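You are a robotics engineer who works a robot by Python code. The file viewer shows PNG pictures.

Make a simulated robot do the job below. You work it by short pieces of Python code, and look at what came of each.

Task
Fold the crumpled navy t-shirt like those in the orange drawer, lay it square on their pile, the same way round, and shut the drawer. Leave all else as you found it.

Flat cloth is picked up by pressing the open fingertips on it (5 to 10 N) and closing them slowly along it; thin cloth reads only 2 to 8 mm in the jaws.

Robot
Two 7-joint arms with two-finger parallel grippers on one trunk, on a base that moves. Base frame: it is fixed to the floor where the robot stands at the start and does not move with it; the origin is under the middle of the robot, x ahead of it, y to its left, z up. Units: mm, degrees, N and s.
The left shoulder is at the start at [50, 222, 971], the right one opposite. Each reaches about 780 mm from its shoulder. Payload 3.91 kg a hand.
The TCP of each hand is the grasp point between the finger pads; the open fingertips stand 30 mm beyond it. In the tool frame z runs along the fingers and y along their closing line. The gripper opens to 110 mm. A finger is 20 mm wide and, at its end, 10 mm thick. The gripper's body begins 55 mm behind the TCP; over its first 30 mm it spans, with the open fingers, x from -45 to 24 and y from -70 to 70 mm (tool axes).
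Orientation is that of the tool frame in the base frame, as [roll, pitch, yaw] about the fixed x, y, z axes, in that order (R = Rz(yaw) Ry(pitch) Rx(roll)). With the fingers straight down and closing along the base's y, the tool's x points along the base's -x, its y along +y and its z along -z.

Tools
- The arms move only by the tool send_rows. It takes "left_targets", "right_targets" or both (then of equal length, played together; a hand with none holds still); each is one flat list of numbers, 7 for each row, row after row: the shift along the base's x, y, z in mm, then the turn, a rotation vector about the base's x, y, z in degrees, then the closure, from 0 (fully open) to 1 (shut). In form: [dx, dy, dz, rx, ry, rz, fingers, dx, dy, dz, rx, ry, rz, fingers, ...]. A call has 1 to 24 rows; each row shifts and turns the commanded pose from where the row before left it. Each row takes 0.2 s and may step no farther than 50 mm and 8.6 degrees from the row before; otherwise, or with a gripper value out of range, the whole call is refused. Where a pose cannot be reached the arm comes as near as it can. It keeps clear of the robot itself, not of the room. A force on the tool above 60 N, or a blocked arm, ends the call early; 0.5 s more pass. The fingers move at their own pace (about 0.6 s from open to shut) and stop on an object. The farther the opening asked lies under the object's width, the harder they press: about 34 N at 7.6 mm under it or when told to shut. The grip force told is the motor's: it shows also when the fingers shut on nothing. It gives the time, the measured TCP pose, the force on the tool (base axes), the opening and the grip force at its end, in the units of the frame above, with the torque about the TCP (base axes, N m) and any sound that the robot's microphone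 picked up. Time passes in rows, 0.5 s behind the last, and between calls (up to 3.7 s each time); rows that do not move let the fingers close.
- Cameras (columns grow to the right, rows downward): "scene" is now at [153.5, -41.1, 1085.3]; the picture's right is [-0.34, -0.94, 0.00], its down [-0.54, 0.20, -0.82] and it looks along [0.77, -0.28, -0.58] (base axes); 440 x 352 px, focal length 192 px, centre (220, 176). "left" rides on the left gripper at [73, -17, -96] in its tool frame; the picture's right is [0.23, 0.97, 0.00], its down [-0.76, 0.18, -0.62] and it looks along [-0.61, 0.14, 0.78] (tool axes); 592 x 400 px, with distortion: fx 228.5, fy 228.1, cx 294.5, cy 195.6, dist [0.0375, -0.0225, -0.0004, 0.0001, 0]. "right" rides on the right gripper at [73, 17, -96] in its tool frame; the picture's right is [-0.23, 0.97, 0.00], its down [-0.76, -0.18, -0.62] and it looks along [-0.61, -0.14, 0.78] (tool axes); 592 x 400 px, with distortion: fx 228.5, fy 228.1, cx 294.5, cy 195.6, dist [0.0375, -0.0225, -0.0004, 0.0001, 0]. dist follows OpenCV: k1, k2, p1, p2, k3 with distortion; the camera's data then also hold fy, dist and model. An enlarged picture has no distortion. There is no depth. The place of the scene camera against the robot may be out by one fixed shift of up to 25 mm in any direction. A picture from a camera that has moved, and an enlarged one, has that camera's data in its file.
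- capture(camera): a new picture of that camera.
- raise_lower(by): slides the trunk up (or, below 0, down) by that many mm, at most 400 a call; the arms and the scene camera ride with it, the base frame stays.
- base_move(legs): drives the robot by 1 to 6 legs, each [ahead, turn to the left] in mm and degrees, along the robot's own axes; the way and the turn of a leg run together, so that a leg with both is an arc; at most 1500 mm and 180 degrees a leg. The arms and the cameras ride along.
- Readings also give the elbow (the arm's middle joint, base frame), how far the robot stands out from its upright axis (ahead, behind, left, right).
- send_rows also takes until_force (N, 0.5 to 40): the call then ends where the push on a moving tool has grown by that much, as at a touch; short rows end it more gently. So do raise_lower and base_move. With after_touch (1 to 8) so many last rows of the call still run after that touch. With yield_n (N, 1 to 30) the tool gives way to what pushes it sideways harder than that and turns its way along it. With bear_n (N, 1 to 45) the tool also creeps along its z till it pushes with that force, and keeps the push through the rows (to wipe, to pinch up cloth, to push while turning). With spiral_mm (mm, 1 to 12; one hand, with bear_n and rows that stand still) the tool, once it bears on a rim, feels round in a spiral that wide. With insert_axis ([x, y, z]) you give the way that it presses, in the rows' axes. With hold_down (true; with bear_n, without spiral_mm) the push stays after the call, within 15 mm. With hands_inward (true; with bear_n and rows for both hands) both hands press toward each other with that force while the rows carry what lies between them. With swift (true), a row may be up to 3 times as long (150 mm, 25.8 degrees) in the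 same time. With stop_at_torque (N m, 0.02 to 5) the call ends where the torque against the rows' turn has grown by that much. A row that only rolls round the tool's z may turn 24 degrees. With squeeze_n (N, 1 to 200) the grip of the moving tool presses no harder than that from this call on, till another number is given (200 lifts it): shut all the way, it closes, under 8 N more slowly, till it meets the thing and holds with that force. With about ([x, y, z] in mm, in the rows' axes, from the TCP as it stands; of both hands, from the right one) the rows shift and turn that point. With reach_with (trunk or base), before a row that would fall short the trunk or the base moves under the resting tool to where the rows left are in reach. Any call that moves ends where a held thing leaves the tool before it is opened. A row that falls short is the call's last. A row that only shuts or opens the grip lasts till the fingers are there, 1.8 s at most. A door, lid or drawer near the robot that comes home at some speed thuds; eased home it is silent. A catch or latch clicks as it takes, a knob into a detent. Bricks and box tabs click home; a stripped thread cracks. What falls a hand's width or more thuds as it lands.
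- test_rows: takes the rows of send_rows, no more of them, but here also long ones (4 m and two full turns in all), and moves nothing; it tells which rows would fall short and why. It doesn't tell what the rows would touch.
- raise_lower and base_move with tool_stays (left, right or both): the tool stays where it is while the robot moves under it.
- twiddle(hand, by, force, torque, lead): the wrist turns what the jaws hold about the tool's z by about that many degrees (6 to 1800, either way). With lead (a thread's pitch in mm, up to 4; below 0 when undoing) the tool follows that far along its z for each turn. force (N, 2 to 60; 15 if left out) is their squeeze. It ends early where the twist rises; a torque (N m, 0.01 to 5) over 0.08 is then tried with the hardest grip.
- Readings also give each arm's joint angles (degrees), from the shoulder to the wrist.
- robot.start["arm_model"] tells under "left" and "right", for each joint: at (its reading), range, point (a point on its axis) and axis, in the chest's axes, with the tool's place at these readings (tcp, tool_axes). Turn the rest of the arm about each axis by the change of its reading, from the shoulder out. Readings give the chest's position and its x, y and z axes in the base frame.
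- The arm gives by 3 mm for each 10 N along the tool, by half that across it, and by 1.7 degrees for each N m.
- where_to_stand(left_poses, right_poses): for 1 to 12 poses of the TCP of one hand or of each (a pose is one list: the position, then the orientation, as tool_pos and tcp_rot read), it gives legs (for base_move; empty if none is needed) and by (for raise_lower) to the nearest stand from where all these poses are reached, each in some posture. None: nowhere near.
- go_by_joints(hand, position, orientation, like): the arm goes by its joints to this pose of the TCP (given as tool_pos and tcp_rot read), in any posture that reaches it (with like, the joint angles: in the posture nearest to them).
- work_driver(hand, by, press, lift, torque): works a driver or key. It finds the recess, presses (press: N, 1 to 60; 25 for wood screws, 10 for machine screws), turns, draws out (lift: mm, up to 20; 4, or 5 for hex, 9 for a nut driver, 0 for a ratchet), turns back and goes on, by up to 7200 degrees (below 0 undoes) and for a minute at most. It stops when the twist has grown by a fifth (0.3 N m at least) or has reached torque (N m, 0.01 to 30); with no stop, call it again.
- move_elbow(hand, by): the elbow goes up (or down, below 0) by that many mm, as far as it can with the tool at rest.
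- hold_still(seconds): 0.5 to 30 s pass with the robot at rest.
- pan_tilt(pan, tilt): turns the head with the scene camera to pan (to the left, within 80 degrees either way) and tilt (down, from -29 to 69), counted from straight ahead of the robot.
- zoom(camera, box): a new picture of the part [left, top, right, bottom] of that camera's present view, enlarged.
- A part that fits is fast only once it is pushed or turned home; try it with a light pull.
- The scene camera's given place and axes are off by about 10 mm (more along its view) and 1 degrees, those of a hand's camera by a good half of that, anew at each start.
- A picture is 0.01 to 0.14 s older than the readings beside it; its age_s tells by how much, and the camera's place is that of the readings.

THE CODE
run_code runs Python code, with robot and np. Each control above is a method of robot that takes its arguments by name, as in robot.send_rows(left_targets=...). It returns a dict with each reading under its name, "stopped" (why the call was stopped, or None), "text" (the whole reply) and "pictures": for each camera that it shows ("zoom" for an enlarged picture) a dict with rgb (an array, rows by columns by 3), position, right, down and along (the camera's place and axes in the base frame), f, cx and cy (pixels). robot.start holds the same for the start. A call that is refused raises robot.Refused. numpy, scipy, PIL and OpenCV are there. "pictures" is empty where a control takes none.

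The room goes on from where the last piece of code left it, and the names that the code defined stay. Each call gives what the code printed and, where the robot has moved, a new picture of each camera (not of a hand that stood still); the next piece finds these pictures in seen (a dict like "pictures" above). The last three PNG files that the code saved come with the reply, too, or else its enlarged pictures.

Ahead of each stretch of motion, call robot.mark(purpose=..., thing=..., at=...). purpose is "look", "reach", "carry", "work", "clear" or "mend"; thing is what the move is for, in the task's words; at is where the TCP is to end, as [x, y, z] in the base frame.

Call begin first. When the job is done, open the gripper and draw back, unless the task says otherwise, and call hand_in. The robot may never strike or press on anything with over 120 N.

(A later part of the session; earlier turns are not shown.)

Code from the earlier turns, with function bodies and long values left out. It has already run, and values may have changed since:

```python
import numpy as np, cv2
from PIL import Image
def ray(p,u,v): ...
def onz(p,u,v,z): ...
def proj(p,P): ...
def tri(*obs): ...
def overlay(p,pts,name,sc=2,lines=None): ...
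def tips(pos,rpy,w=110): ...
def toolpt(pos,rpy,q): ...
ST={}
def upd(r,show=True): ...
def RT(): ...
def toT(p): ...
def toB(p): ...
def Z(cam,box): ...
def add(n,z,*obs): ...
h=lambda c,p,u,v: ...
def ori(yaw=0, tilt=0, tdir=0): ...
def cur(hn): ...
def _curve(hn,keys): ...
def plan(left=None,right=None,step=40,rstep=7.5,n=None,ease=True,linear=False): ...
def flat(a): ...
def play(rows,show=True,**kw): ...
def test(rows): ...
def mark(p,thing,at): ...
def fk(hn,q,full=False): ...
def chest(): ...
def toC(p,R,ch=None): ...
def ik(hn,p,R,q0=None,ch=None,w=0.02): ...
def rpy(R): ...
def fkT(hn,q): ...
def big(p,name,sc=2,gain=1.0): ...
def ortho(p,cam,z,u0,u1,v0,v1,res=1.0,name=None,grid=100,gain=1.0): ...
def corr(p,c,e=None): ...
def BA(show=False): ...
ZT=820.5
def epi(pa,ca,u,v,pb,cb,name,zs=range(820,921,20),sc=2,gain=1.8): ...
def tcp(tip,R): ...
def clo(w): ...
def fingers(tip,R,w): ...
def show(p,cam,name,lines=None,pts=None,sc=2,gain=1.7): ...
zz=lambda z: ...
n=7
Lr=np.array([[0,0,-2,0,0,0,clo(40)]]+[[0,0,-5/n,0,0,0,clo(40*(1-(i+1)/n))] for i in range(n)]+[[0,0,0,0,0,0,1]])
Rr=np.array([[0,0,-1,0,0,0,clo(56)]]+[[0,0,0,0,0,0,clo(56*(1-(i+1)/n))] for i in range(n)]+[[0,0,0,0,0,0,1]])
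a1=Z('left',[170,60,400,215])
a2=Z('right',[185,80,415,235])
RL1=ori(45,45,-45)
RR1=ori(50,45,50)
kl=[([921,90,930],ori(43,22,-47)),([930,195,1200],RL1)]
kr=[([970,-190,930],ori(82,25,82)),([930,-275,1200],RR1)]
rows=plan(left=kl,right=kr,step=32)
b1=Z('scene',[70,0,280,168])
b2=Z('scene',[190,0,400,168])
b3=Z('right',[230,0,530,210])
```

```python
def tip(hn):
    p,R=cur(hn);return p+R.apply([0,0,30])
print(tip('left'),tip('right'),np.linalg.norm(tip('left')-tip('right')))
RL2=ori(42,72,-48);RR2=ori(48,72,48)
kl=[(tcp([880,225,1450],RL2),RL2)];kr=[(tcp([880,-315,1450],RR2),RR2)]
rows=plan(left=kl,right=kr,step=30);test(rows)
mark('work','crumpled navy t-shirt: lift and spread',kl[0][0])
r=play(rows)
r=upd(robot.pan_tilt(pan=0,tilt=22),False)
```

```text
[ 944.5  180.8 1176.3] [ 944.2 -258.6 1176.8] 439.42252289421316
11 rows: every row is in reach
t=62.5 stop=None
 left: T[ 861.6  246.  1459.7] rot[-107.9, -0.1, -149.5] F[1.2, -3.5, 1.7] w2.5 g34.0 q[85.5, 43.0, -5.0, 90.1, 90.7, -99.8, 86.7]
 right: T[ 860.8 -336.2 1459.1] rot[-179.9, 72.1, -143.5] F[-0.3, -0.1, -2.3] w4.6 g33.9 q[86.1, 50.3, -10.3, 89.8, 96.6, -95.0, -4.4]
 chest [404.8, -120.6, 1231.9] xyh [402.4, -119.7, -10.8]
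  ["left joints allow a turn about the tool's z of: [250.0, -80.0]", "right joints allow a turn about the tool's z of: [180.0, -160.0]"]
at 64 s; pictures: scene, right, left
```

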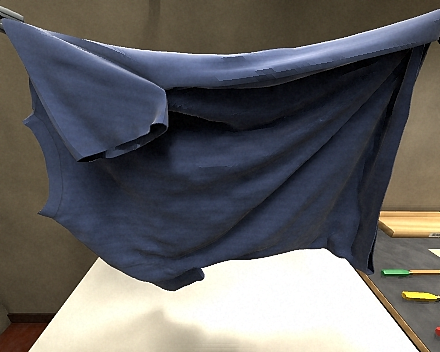

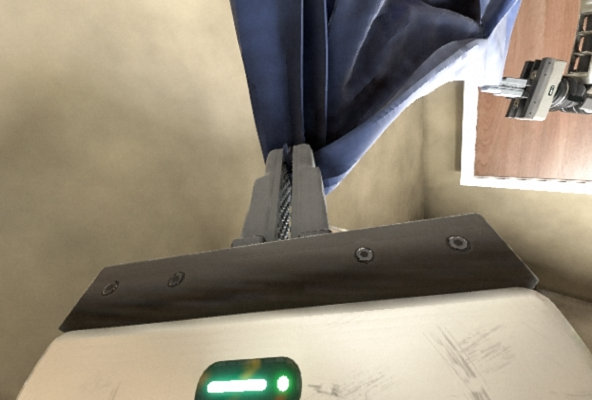

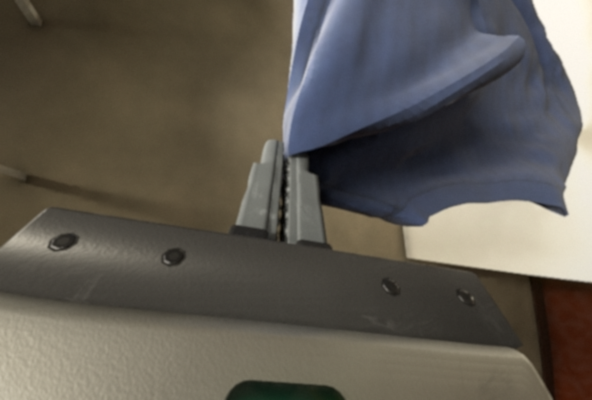

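```python
S7=robot.capture(camera='scene')['pictures']['scene']
def onu(p,c,x,y,u):
    o,d=ray(corr(p,c),x,y);o=toT(o);d=toT(d);return o+d*(u-o[0])/d[0]
for n,q in dict(tipL=(22,18),mid=(240,56),neck1=(22,122),neck2=(39,215),low=(168,291),sl=(204,272),hem=(372,274),side=(290,254),slv1=(77,163),slv2=(168,130),arm=(167,92)).items():print(n,onu(S7,'head',*q,880))
d1=Z('scene',[0,0,240,192]);d2=Z('scene',[200,0,440,192]);d3=Z('scene',[20,110,400,340])
big(d1,'a.png',3,1.8);big(d2,'b.png',3,1.8);big(d3,'c.png',3,1.8)
```

```text
tipL [ 880.   222.  1459.8]
mid [ 880.   -50.5 1423.8]
neck1 [ 880.   268.6 1334.1]
neck2 [ 880.   298.5 1170.9]
low [880.   83.  977.2]
sl [ 880.     3.1 1034.9]
hem [ 880.  -350.5 1033.4]
side [ 880.  -169.1 1085.7]
slv1 [ 880.   204.1 1271. ]
slv2 [ 880.    53.  1325.7]
arm [ 880.    49.9 1378.4]
at 64 s; pictures: a.png, b.png, c.png
```

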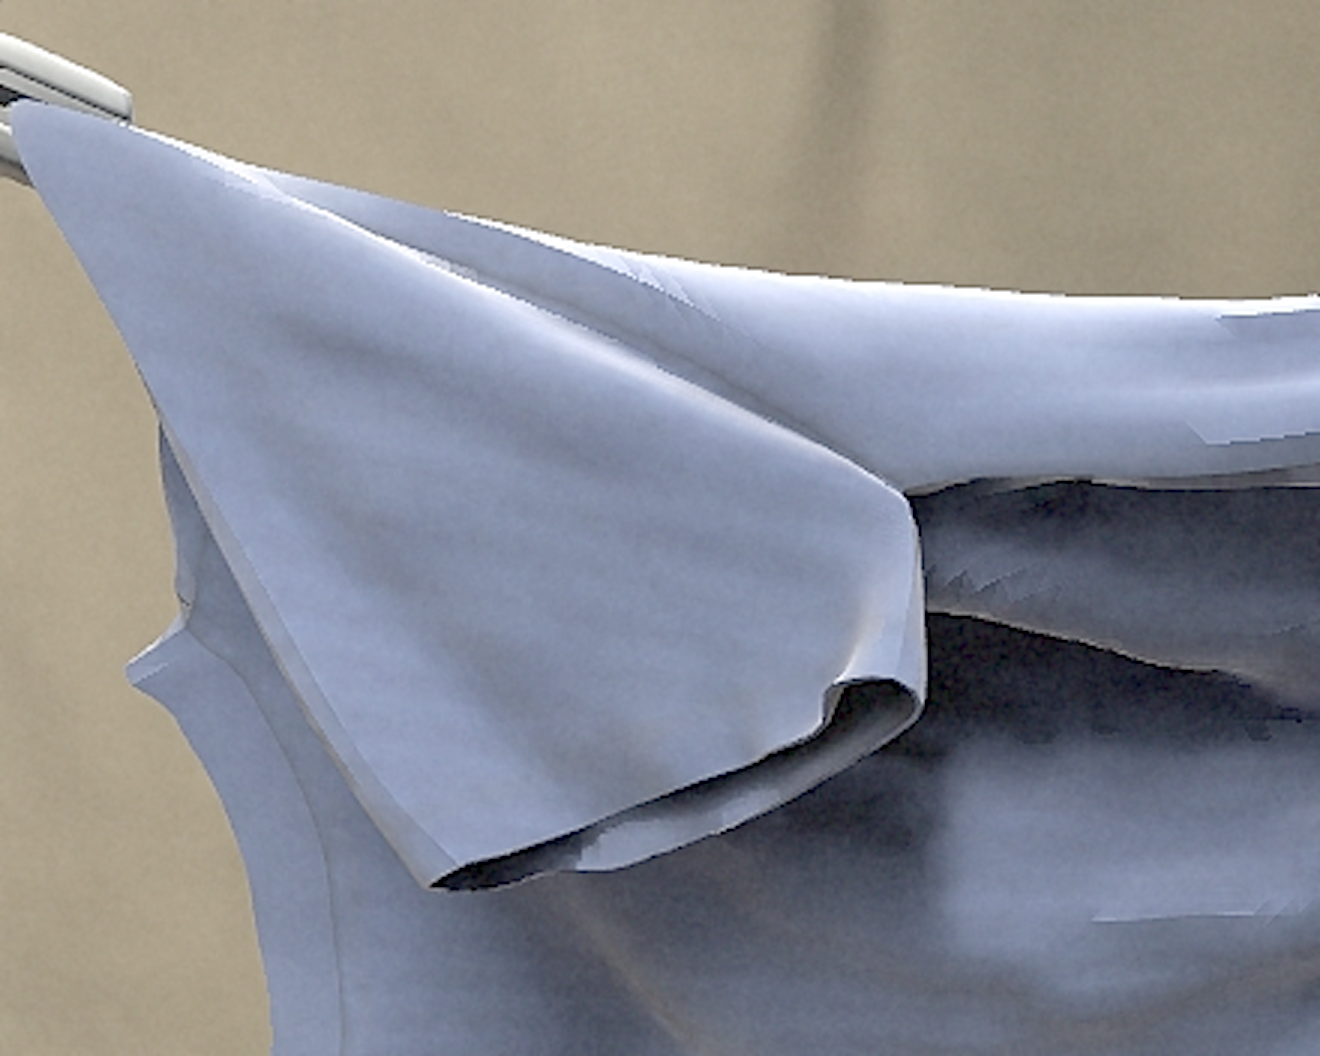

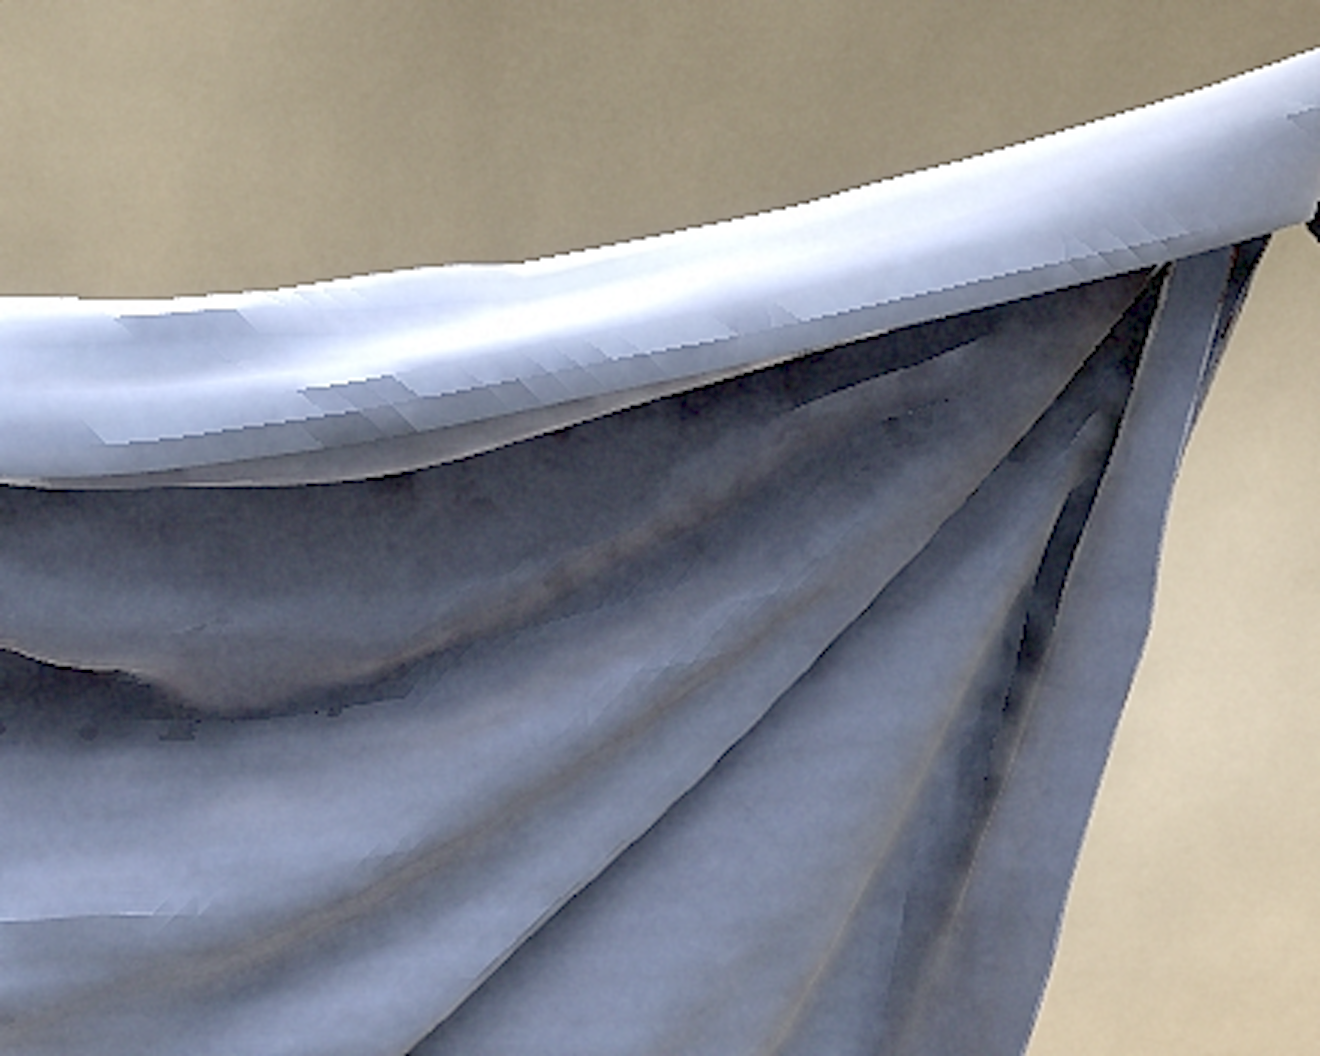

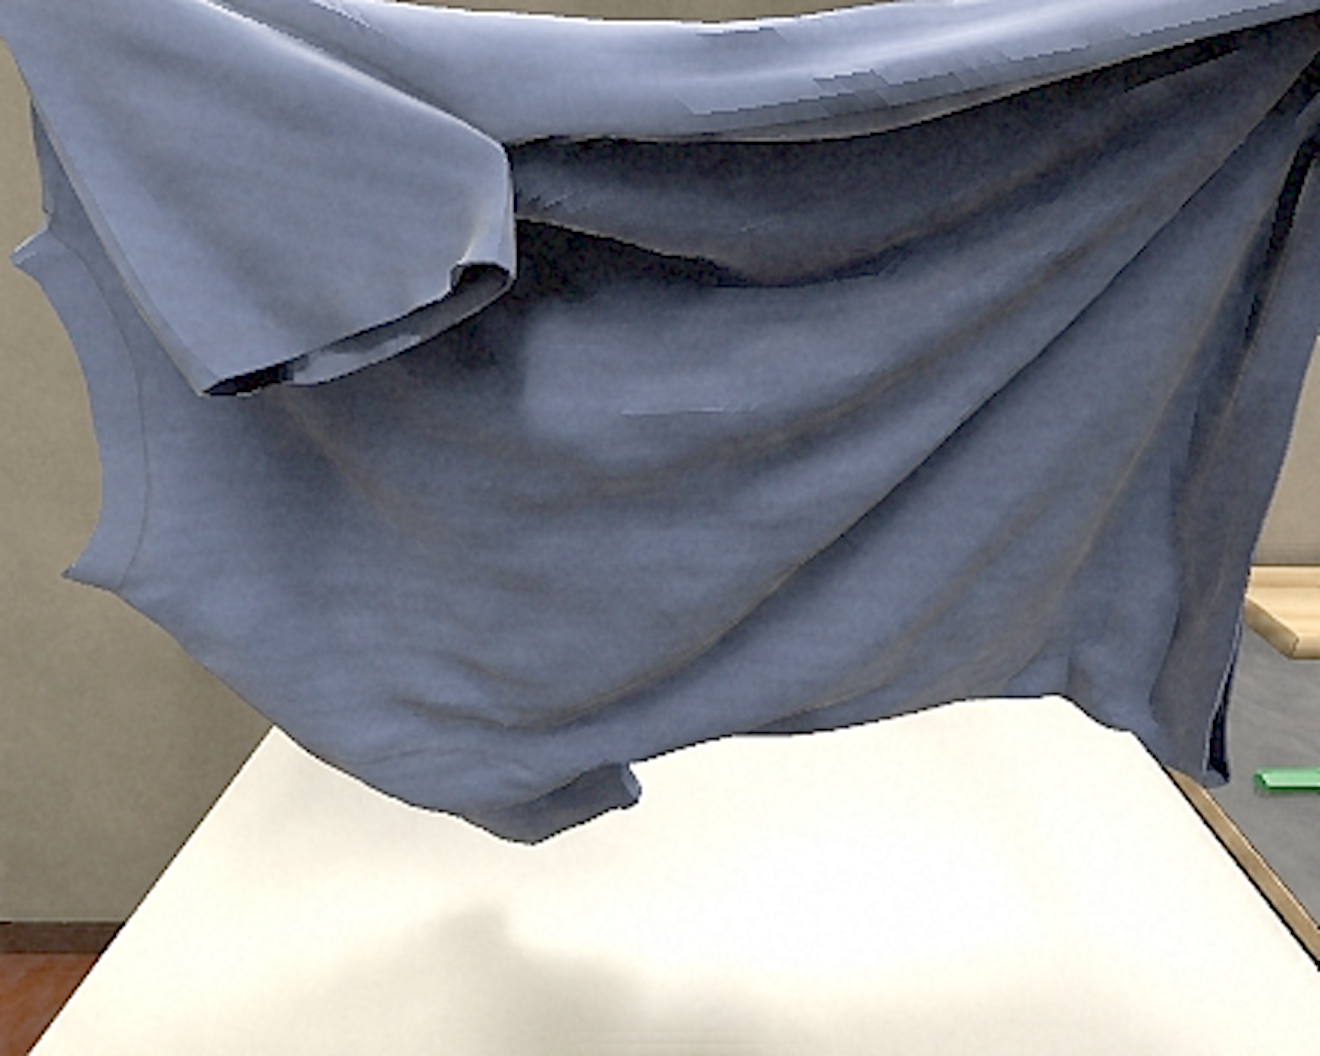

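```python
S7b=robot.capture(camera='scene')['pictures']['scene'];print(np.abs(S7b['rgb'].astype(int)-S7['rgb']).mean())
d4=Z('scene',[100,220,250,340]);d5=Z('right',[220,0,530,130]);d6=Z('left',[280,0,592,230])
big(d4,'a.png',2,2);big(d5,'b.png',2,1.8);big(d6,'c.png',2,1.8)
print(toT(onz(corr(S7,'head'),160,315,ZT)))
```

```text
1.9398071625344353
[926.9 129.8 820.5]
at 64 s; pictures: a.png, b.png, c.png
```

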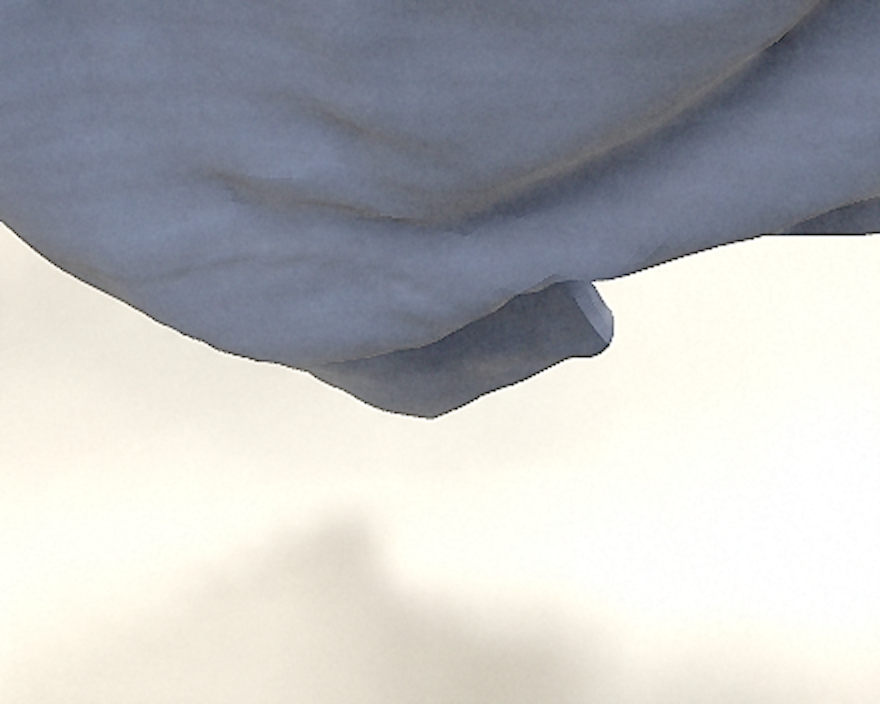

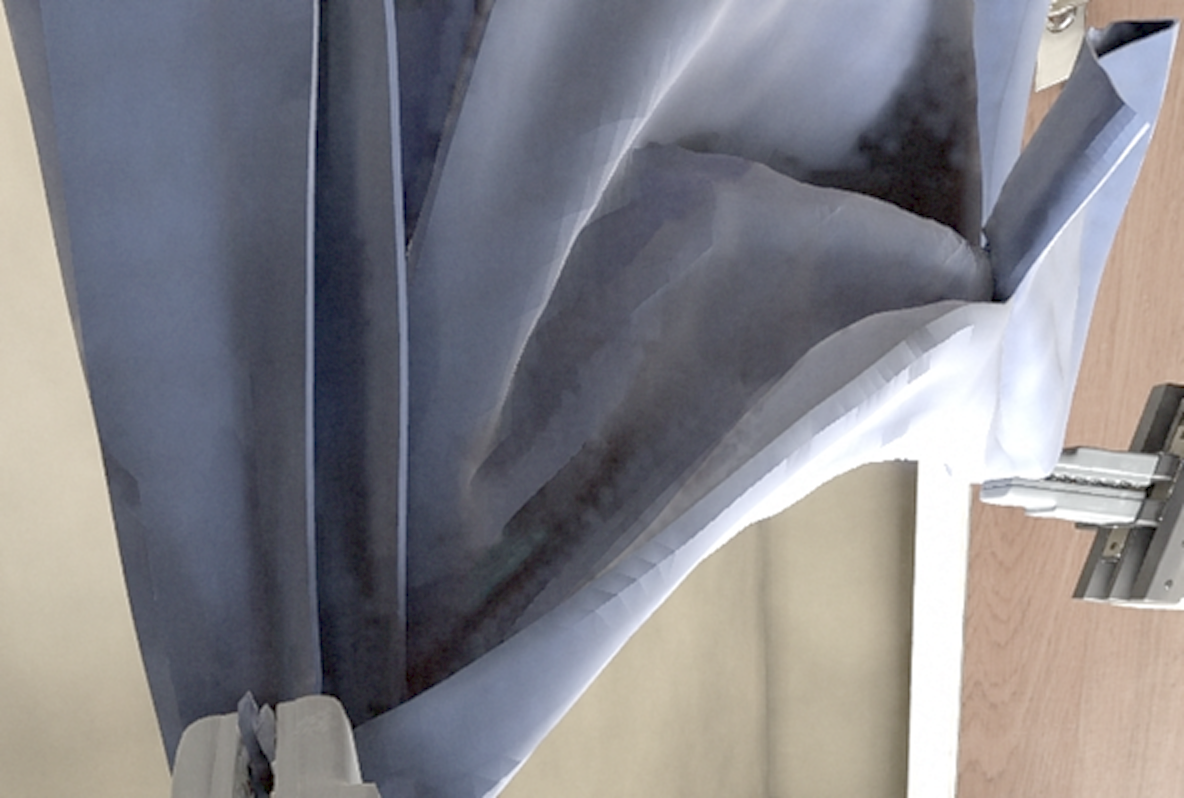

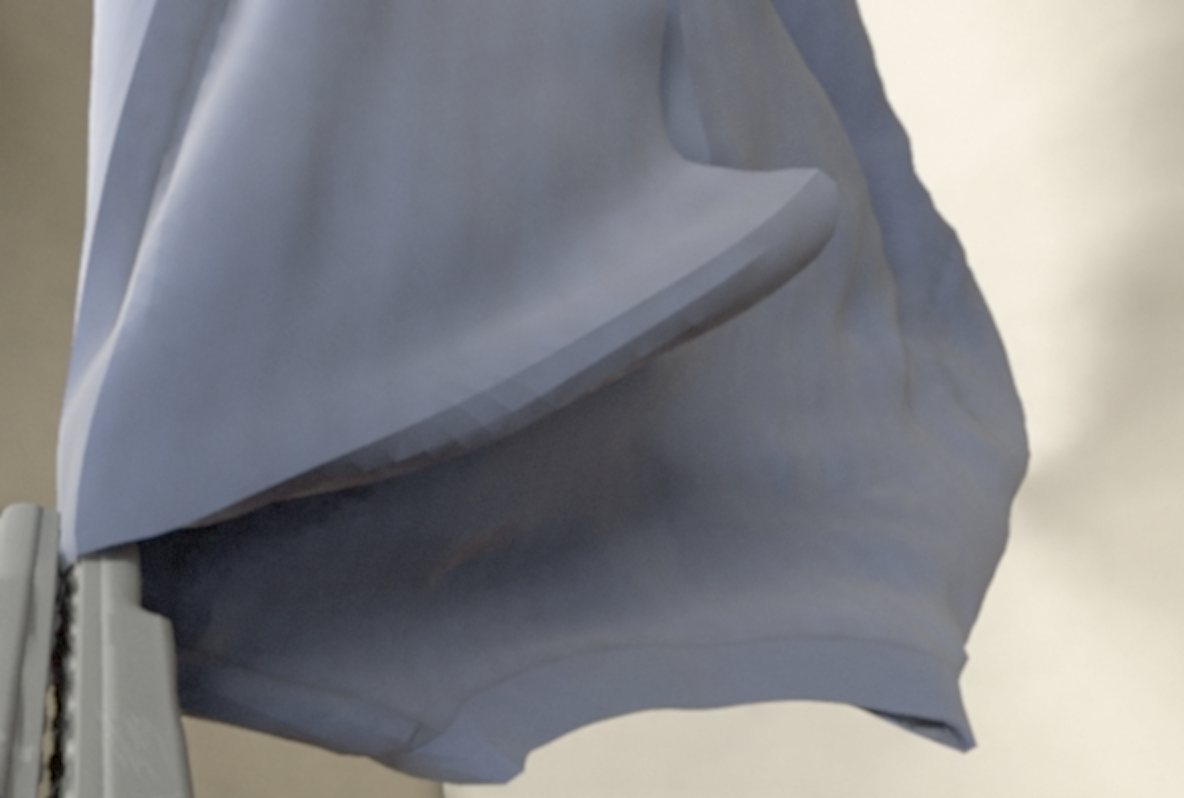

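```python
# check the far end of the laying stroke first
for chz in(1232,1170):
  for hn,tp,R in(('left',[1120,265,890],ori(42,55,-25)),('right',[1120,-290,905],ori(50,50,50)),('left',[1060,265,835],ori(30,40,-45)),('right',[1040,-290,835],ori(70,30,70))):
    q,e=ik(hn,tcp(tp,R),R,ch=[450,-40,chz]);print(chz,hn,q,round(e,1))
RL3=ori(42,62,-42);RR3=ori(50,58,50)
mark('work','navy t-shirt: lay it face down on the table',tcp([580,265,1240],RL3))
r=upd(robot.base_move(legs=[[-230,0]]),False)
rows=plan(left=[(tcp([600,255,1400],RL2),RL2),(tcp([580,265,1240],RL3),RL3)],right=[(tcp([600,-293,1400],RR2),RR2),(tcp([580,-288,1240],RR3),RR3)],step=25);test(rows)
r=play(rows)
r=upd(robot.pan_tilt(pan=0,tilt=52),False)
```

```text
1232 left [ 36.9  31.8 -23.   58.9  69.5 -40.8  28. ] 0.0
1232 right [ 52.8  25.7 -27.4  38.2  82.6 -61.1 -68.7] 0.0
1232 left [ 39.4  32.6 -25.1  51.3  74.2 -60.1  15.9] 0.0
1232 right [ 51.1  28.4 -40.4  43.5  76.4 -72.4 -73.7] 0.0
1170 left [ 39.3  36.3 -23.9  68.2  65.8 -46.7  39. ] 0.0
1170 right [ 54.5  30.1 -29.   49.1  81.4 -65.3 -57.8] 0.0
1170 left [ 40.8  37.4 -25.5  62.1  73.6 -65.7  25.5] 0.0
1170 right [ 53.3  33.2 -40.6  54.5  77.4 -78.4 -65.2] 0.0
11 rows: every row is in reach
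t=70.4 stop=None
 left: T[ 560.6  281.9 1253.8] rot[-118.1, 5.4, -145.9] F[-0.8, -1.9, 2.3] w2.5 g33.1 q[24.2, 51.8, 33.2, 124.0, 96.7, -96.5, 77.4]
 right: T[ 564.3 -307.7 1256.1] rot[180.0, 58.2, -141.3] F[-0.9, 0.0, -0.4] w4.6 g34.3 q[33.2, 55.3, 18.1, 125.2, 100.0, -92.9, -3.4]
 chest [177.3, -76.5, 1230.9] xyh [179.9, -78.7, -11.0]
  ["left joints allow a turn about the tool's z of: [250.0, -90.0]", "right joints allow a turn about the tool's z of: [180.0, -170.0]"]
at 72 s; pictures: scene, right, left
```

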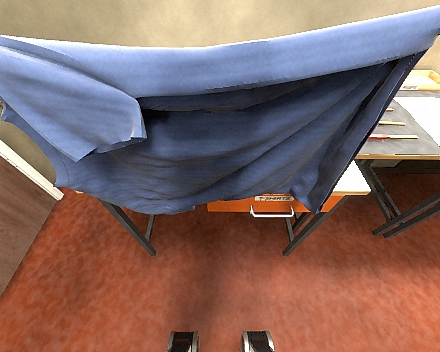

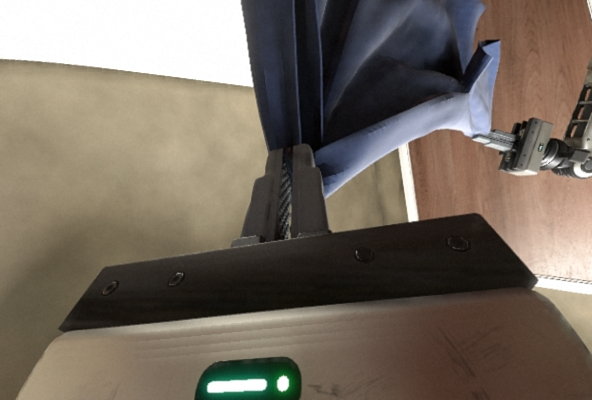

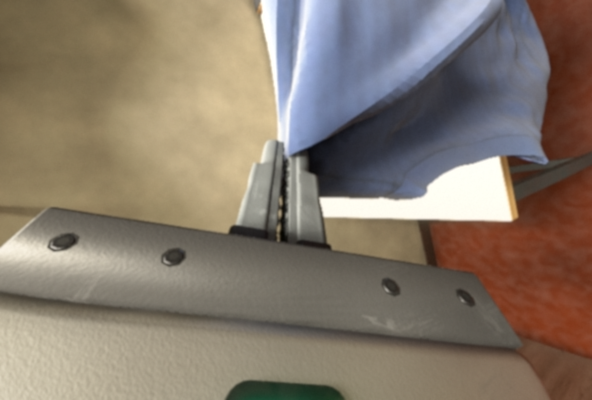

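```python
d4=Z('scene',[50,130,230,260]);d5=Z('left',[380,0,592,230]);d6=Z('scene',[200,110,380,240])
big(d4,'a.png',3,2);big(d5,'b.png',2,1.8);big(d6,'c.png',2,1.8)
print(toT(corr(d4,'head')['position']))
```

```text
[ 322.   -25.6 1313.2]
at 72 s; pictures: a.png, b.png, c.png
```

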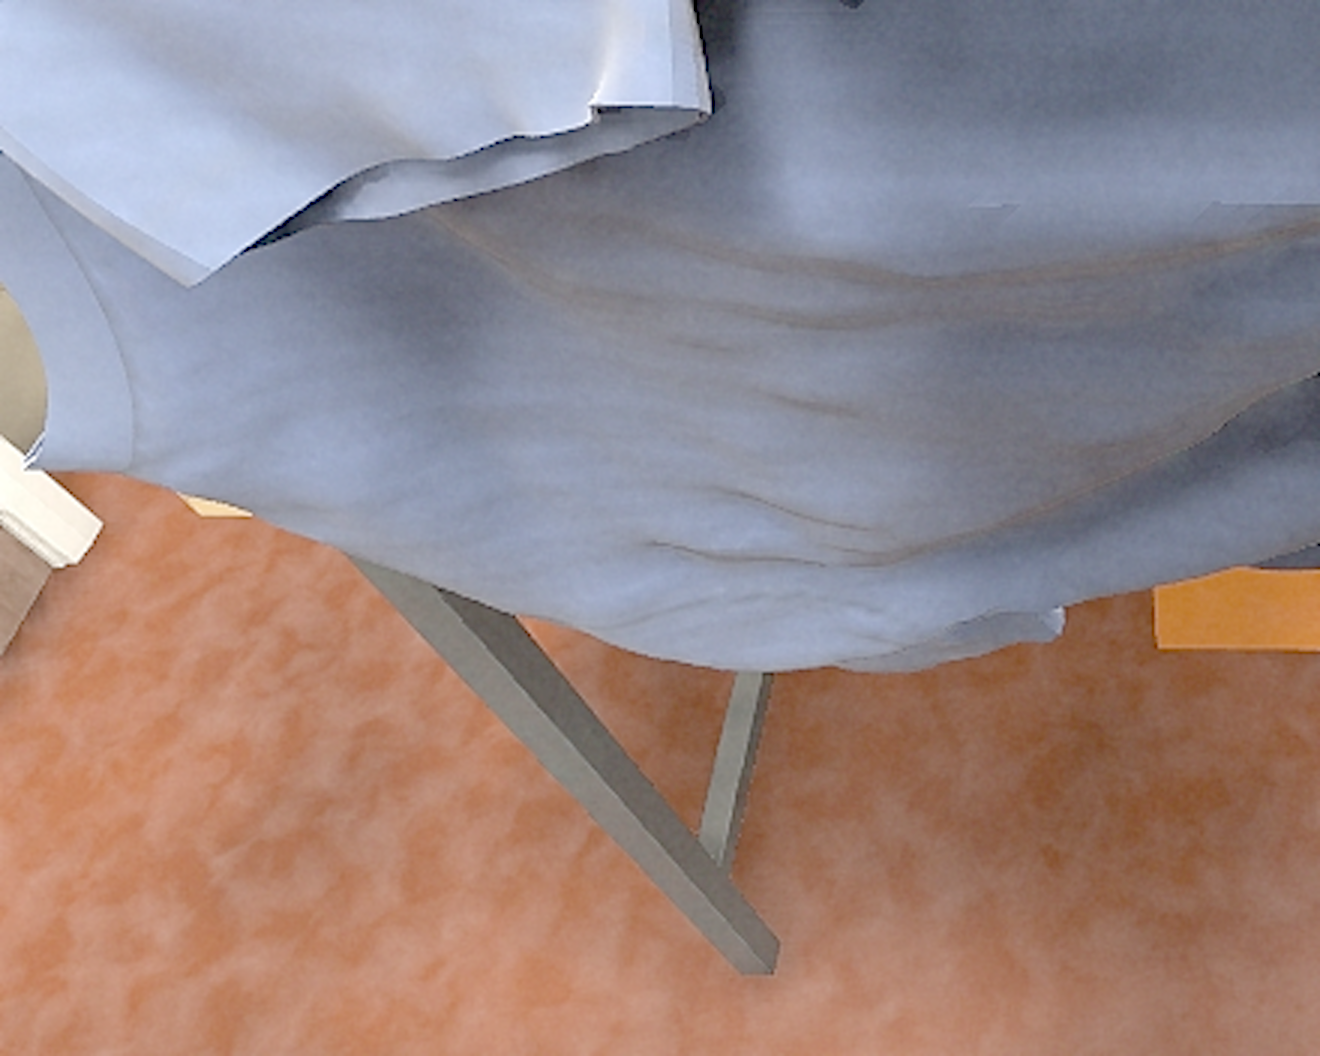

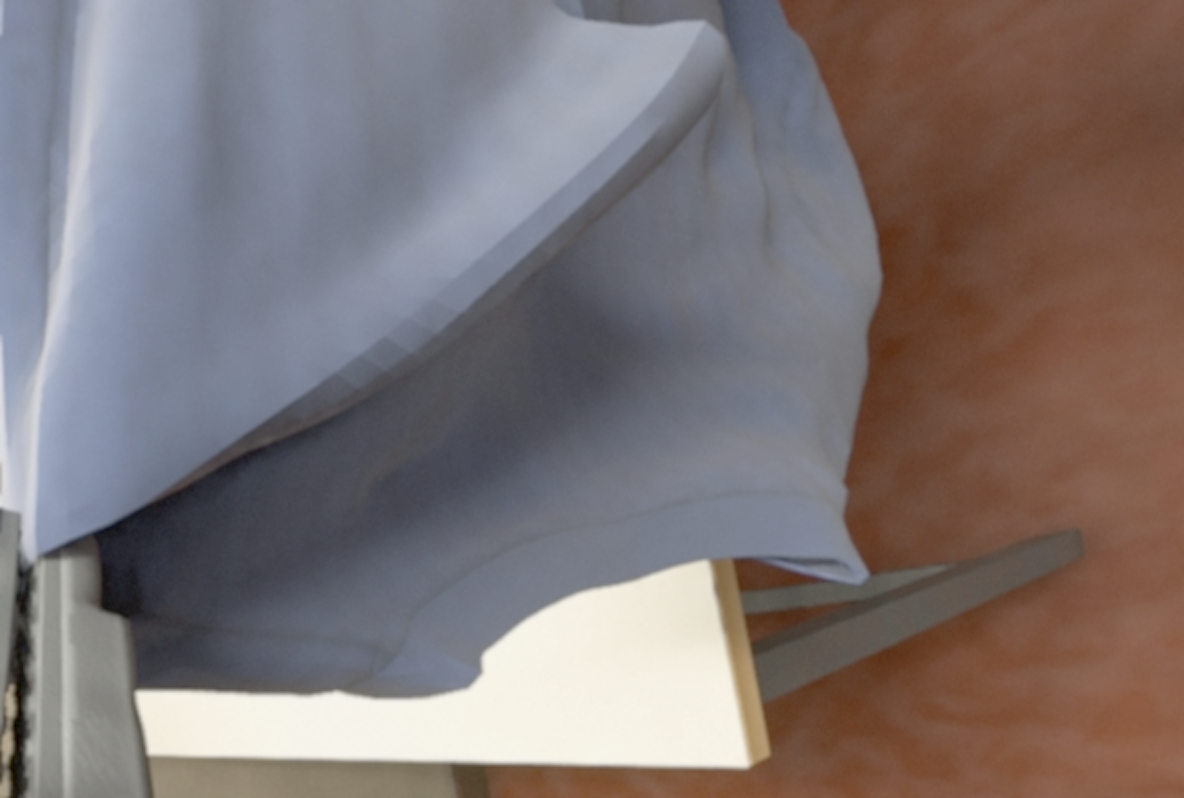

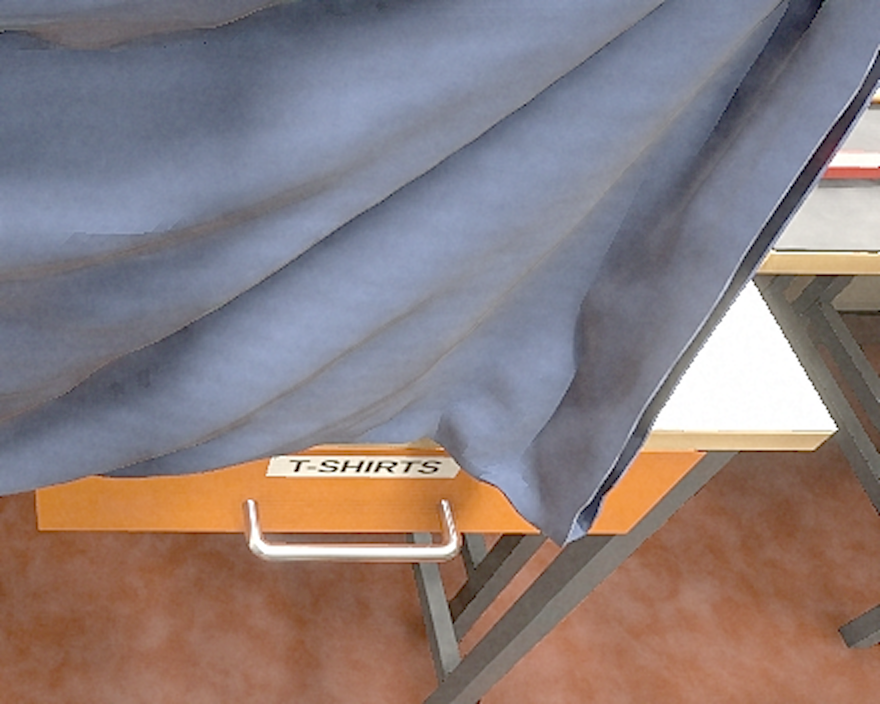

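```python
r=upd(robot.raise_lower(by=-60),False)
r=upd(robot.base_move(legs=[[255,0]]))
print(toT(ST['chest position']),tip('left'),tip('right'))
```

```text
t=75.4 stop=None
 left: T[ 818.9  284.5 1193.2] rot[-118.1, 5.1, -145.8] F[-0.8, -3.0, 2.7] w2.5 g33.9 q[24.1, 51.7, 33.3, 123.8, 96.8, -96.6, 77.2]
 right: T[ 825.1 -305.7 1195.4] rot[179.8, 58.0, -141.1] F[-0.1, 0.0, -0.6] w4.6 g33.5 q[33.4, 55.1, 17.9, 125.1, 99.9, -93.2, -3.6]
 chest [431.7, -126.1, 1171.6] xyh [430.5, -127.2, -11.0]
[ 448.   -39.8 1171.6] [ 838.7  266.8 1179.1] [ 841.3 -286.1 1179.5]
at 76 s; pictures: scene, right, left
```

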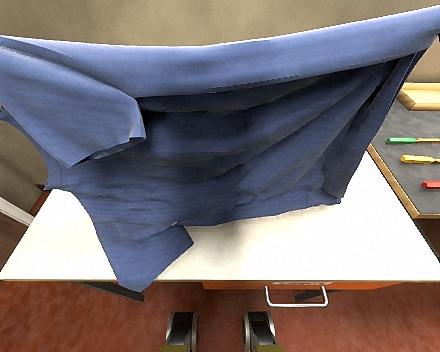

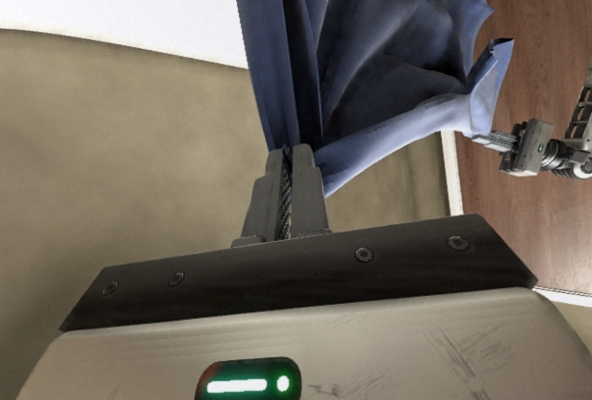

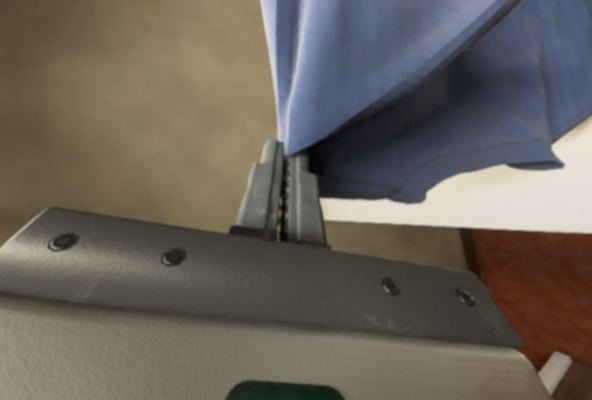

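```python
S8=robot.capture(camera='scene')['pictures']['scene']
_=ortho(S8,'head',ZT+3,600,1100,-450,420,0.75,'a.png',50,1.7)
d6=Z('scene',[200,110,380,240]);big(d6,'c.png',2,1.8)
```

```text
at 78 s; pictures: a.png, c.png
```

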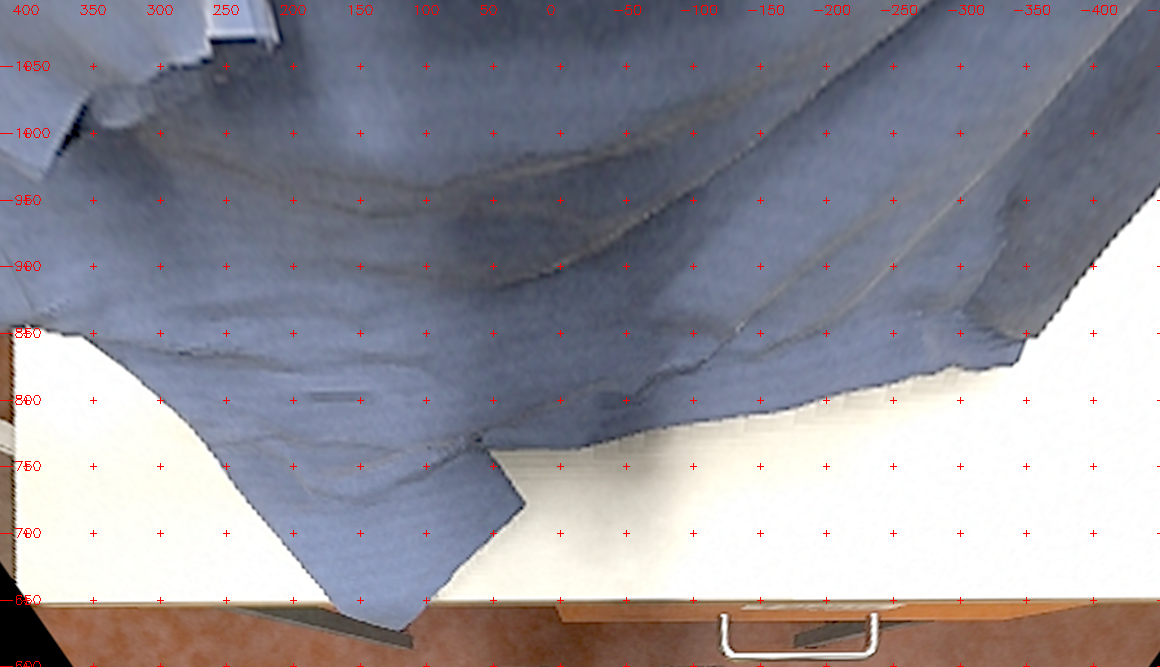

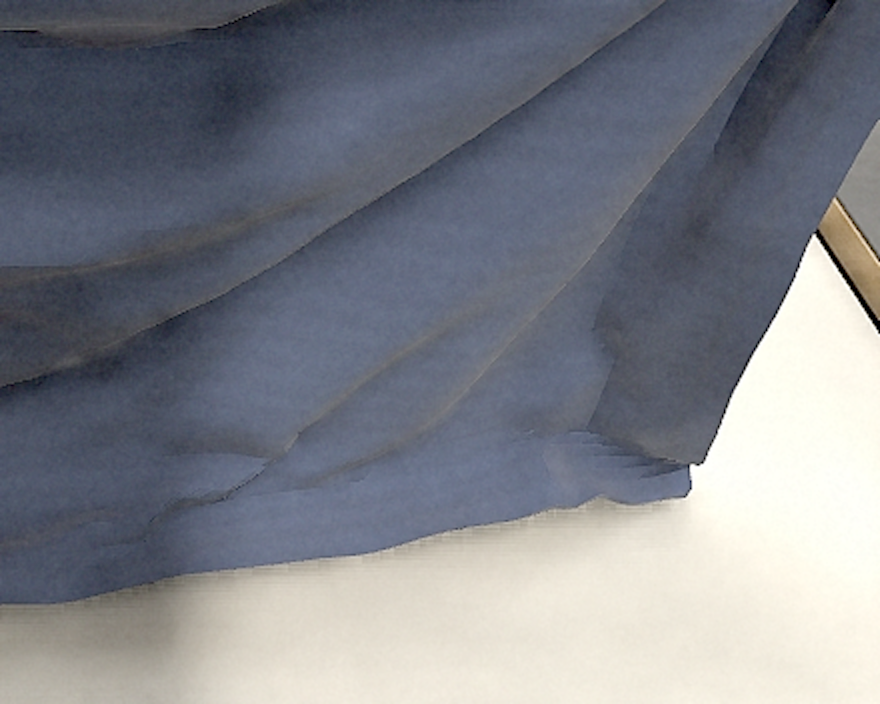

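```python
RL4=ori(38,55,-42);RR4=ori(46,55,46)
kl=[(tcp([1012,268,ZT+175],RL4),RL4)];kr=[(tcp([1040,-292,ZT+150],RR4),RR4)]
rows=plan(left=kl,right=kr,step=24);test(rows)
mark('work','navy t-shirt: lay it face down on the table',kl[0][0])
r=play(rows)
S9=seen['scene'];_=ortho(S9,'head',ZT+3,600,1350,-500,420,0.8,'a.png',50,1.7)
```

```text
14 rows: every row is in reach
t=81.6 stop=None
 left: T[ 992.5  284.2 1013.4] rot[-125.2, 8.5, -149.0] F[-1.9, -1.0, 1.8] w2.5 g33.8 q[29.3, 39.5, 2.0, 92.0, 73.9, -77.9, 43.8]
 right: T[1021.9 -309.7  988.2] rot[-179.8, 54.8, -145.2] F[-1.6, -0.6, 0.0] w4.6 g33.9 q[34.0, 36.7, -8.6, 87.2, 73.1, -72.1, -37.1]
 chest [430.2, -125.8, 1171.6] xyh [430.7, -127.2, -11.0]
  ["left joints allow a turn about the tool's z of: [210.0, -160.0]", "right joints allow a turn about the tool's z of: [300.0, -130.0]"]
at 82 s; pictures: scene, right, left, a.png
```

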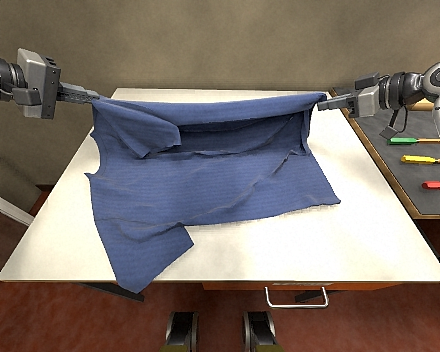

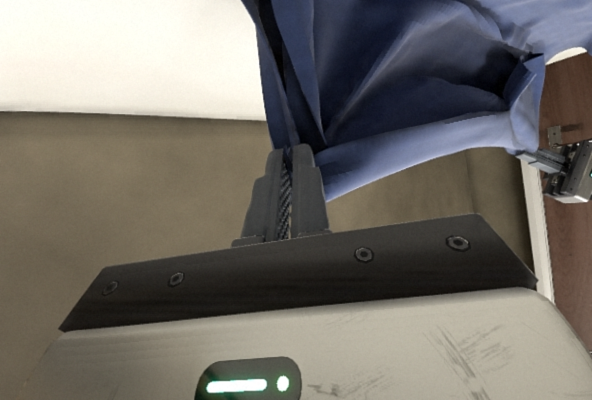

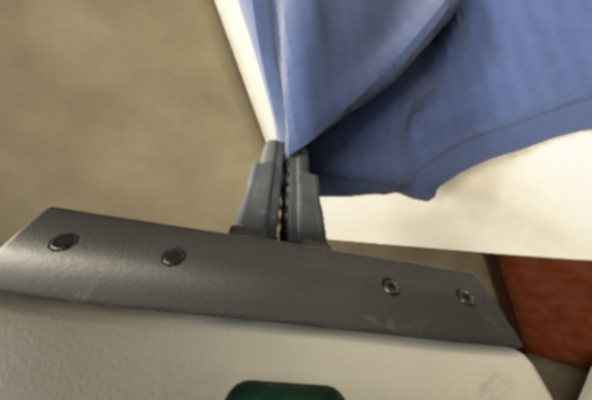

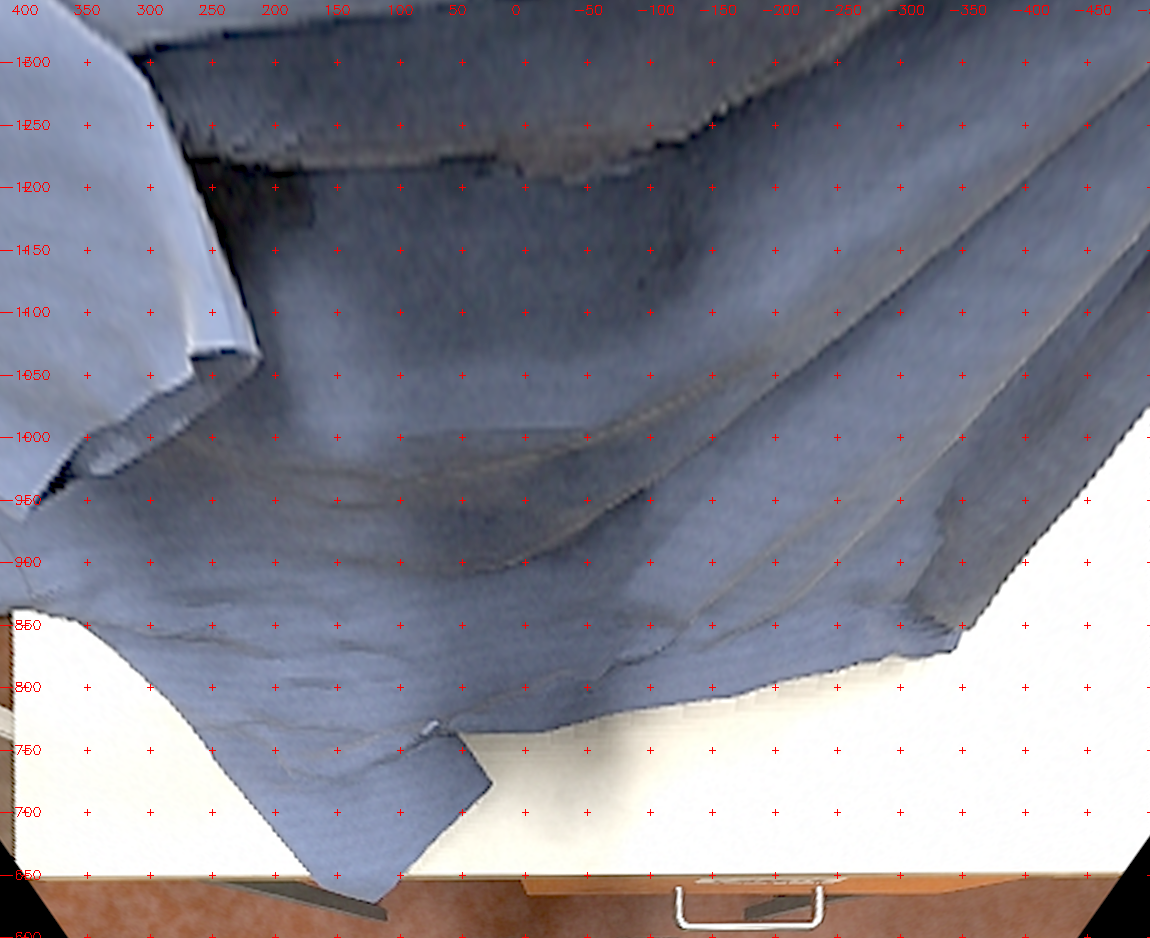

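```python
def top(name='a.png',z=ZT+4,u0=600,u1=1300,v0=-480,v1=420,res=0.7,gain=1.7,tiles=True):
    # stitched top view from enlarged head pictures
    full=robot.capture(camera='scene')['pictures']['scene']
    im=ortho(full,'head',z,u0,u1,v0,v1,res).astype(float)
    if tiles:
        ref=im.copy()
        for x0 in(0,110,220):
            for y0 in(50,150):
                t=Z('scene',[x0,y0,x0+220,y0+176])
                o=ortho(t,'head',z,u0,u1,v0,v1,res).astype(float)
                m=dict(t);m['rgb']=np.full_like(t['rgb'],255);m=ortho(m,'head',z,u0,u1,v0,v1,res)[:,:,0]>254
                m=cv2.erode(m.astype(np.uint8),np.ones((9,9)))>0
                if m.sum()<100:continue
                k=m&(ref.mean(2)<130)
                if k.sum()>100:o*=ref[k].mean(0)/o[k].mean(0)
                im[m]=np.clip(o,0,255)[m]
    o=(255*(im/255.)**(1/gain)).astype(np.uint8);g=50
    for u in range(int(np.ceil(u0/g)*g),int(u1),g):
        y=int((u1-u)/res);cv2.putText(o,str(u),(2,y+4),0,.45,(255,0,0),1)
        for v in range(int(np.ceil(v0/g)*g),int(v1),g): cv2.drawMarker(o,(int((v1-v)/res),y),(255,0,0),cv2.MARKER_CROSS,5,1)
    for v in range(int(np.ceil(v0/g)*g),int(v1),g): cv2.putText(o,str(v),(int((v1-v)/res)-14,14),0,.45,(255,0,0),1)
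    Image.fromarray(o).save(name);return im.astype(np.uint8)
_=top()
d1=Z('scene',[70,80,220,200]);d2=Z('scene',[205,80,355,200]);big(d1,'b.png',3,1.8);big(d2,'c.png',3,1.8)
```

```text
at 83 s; pictures: a.png, b.png, c.png
```

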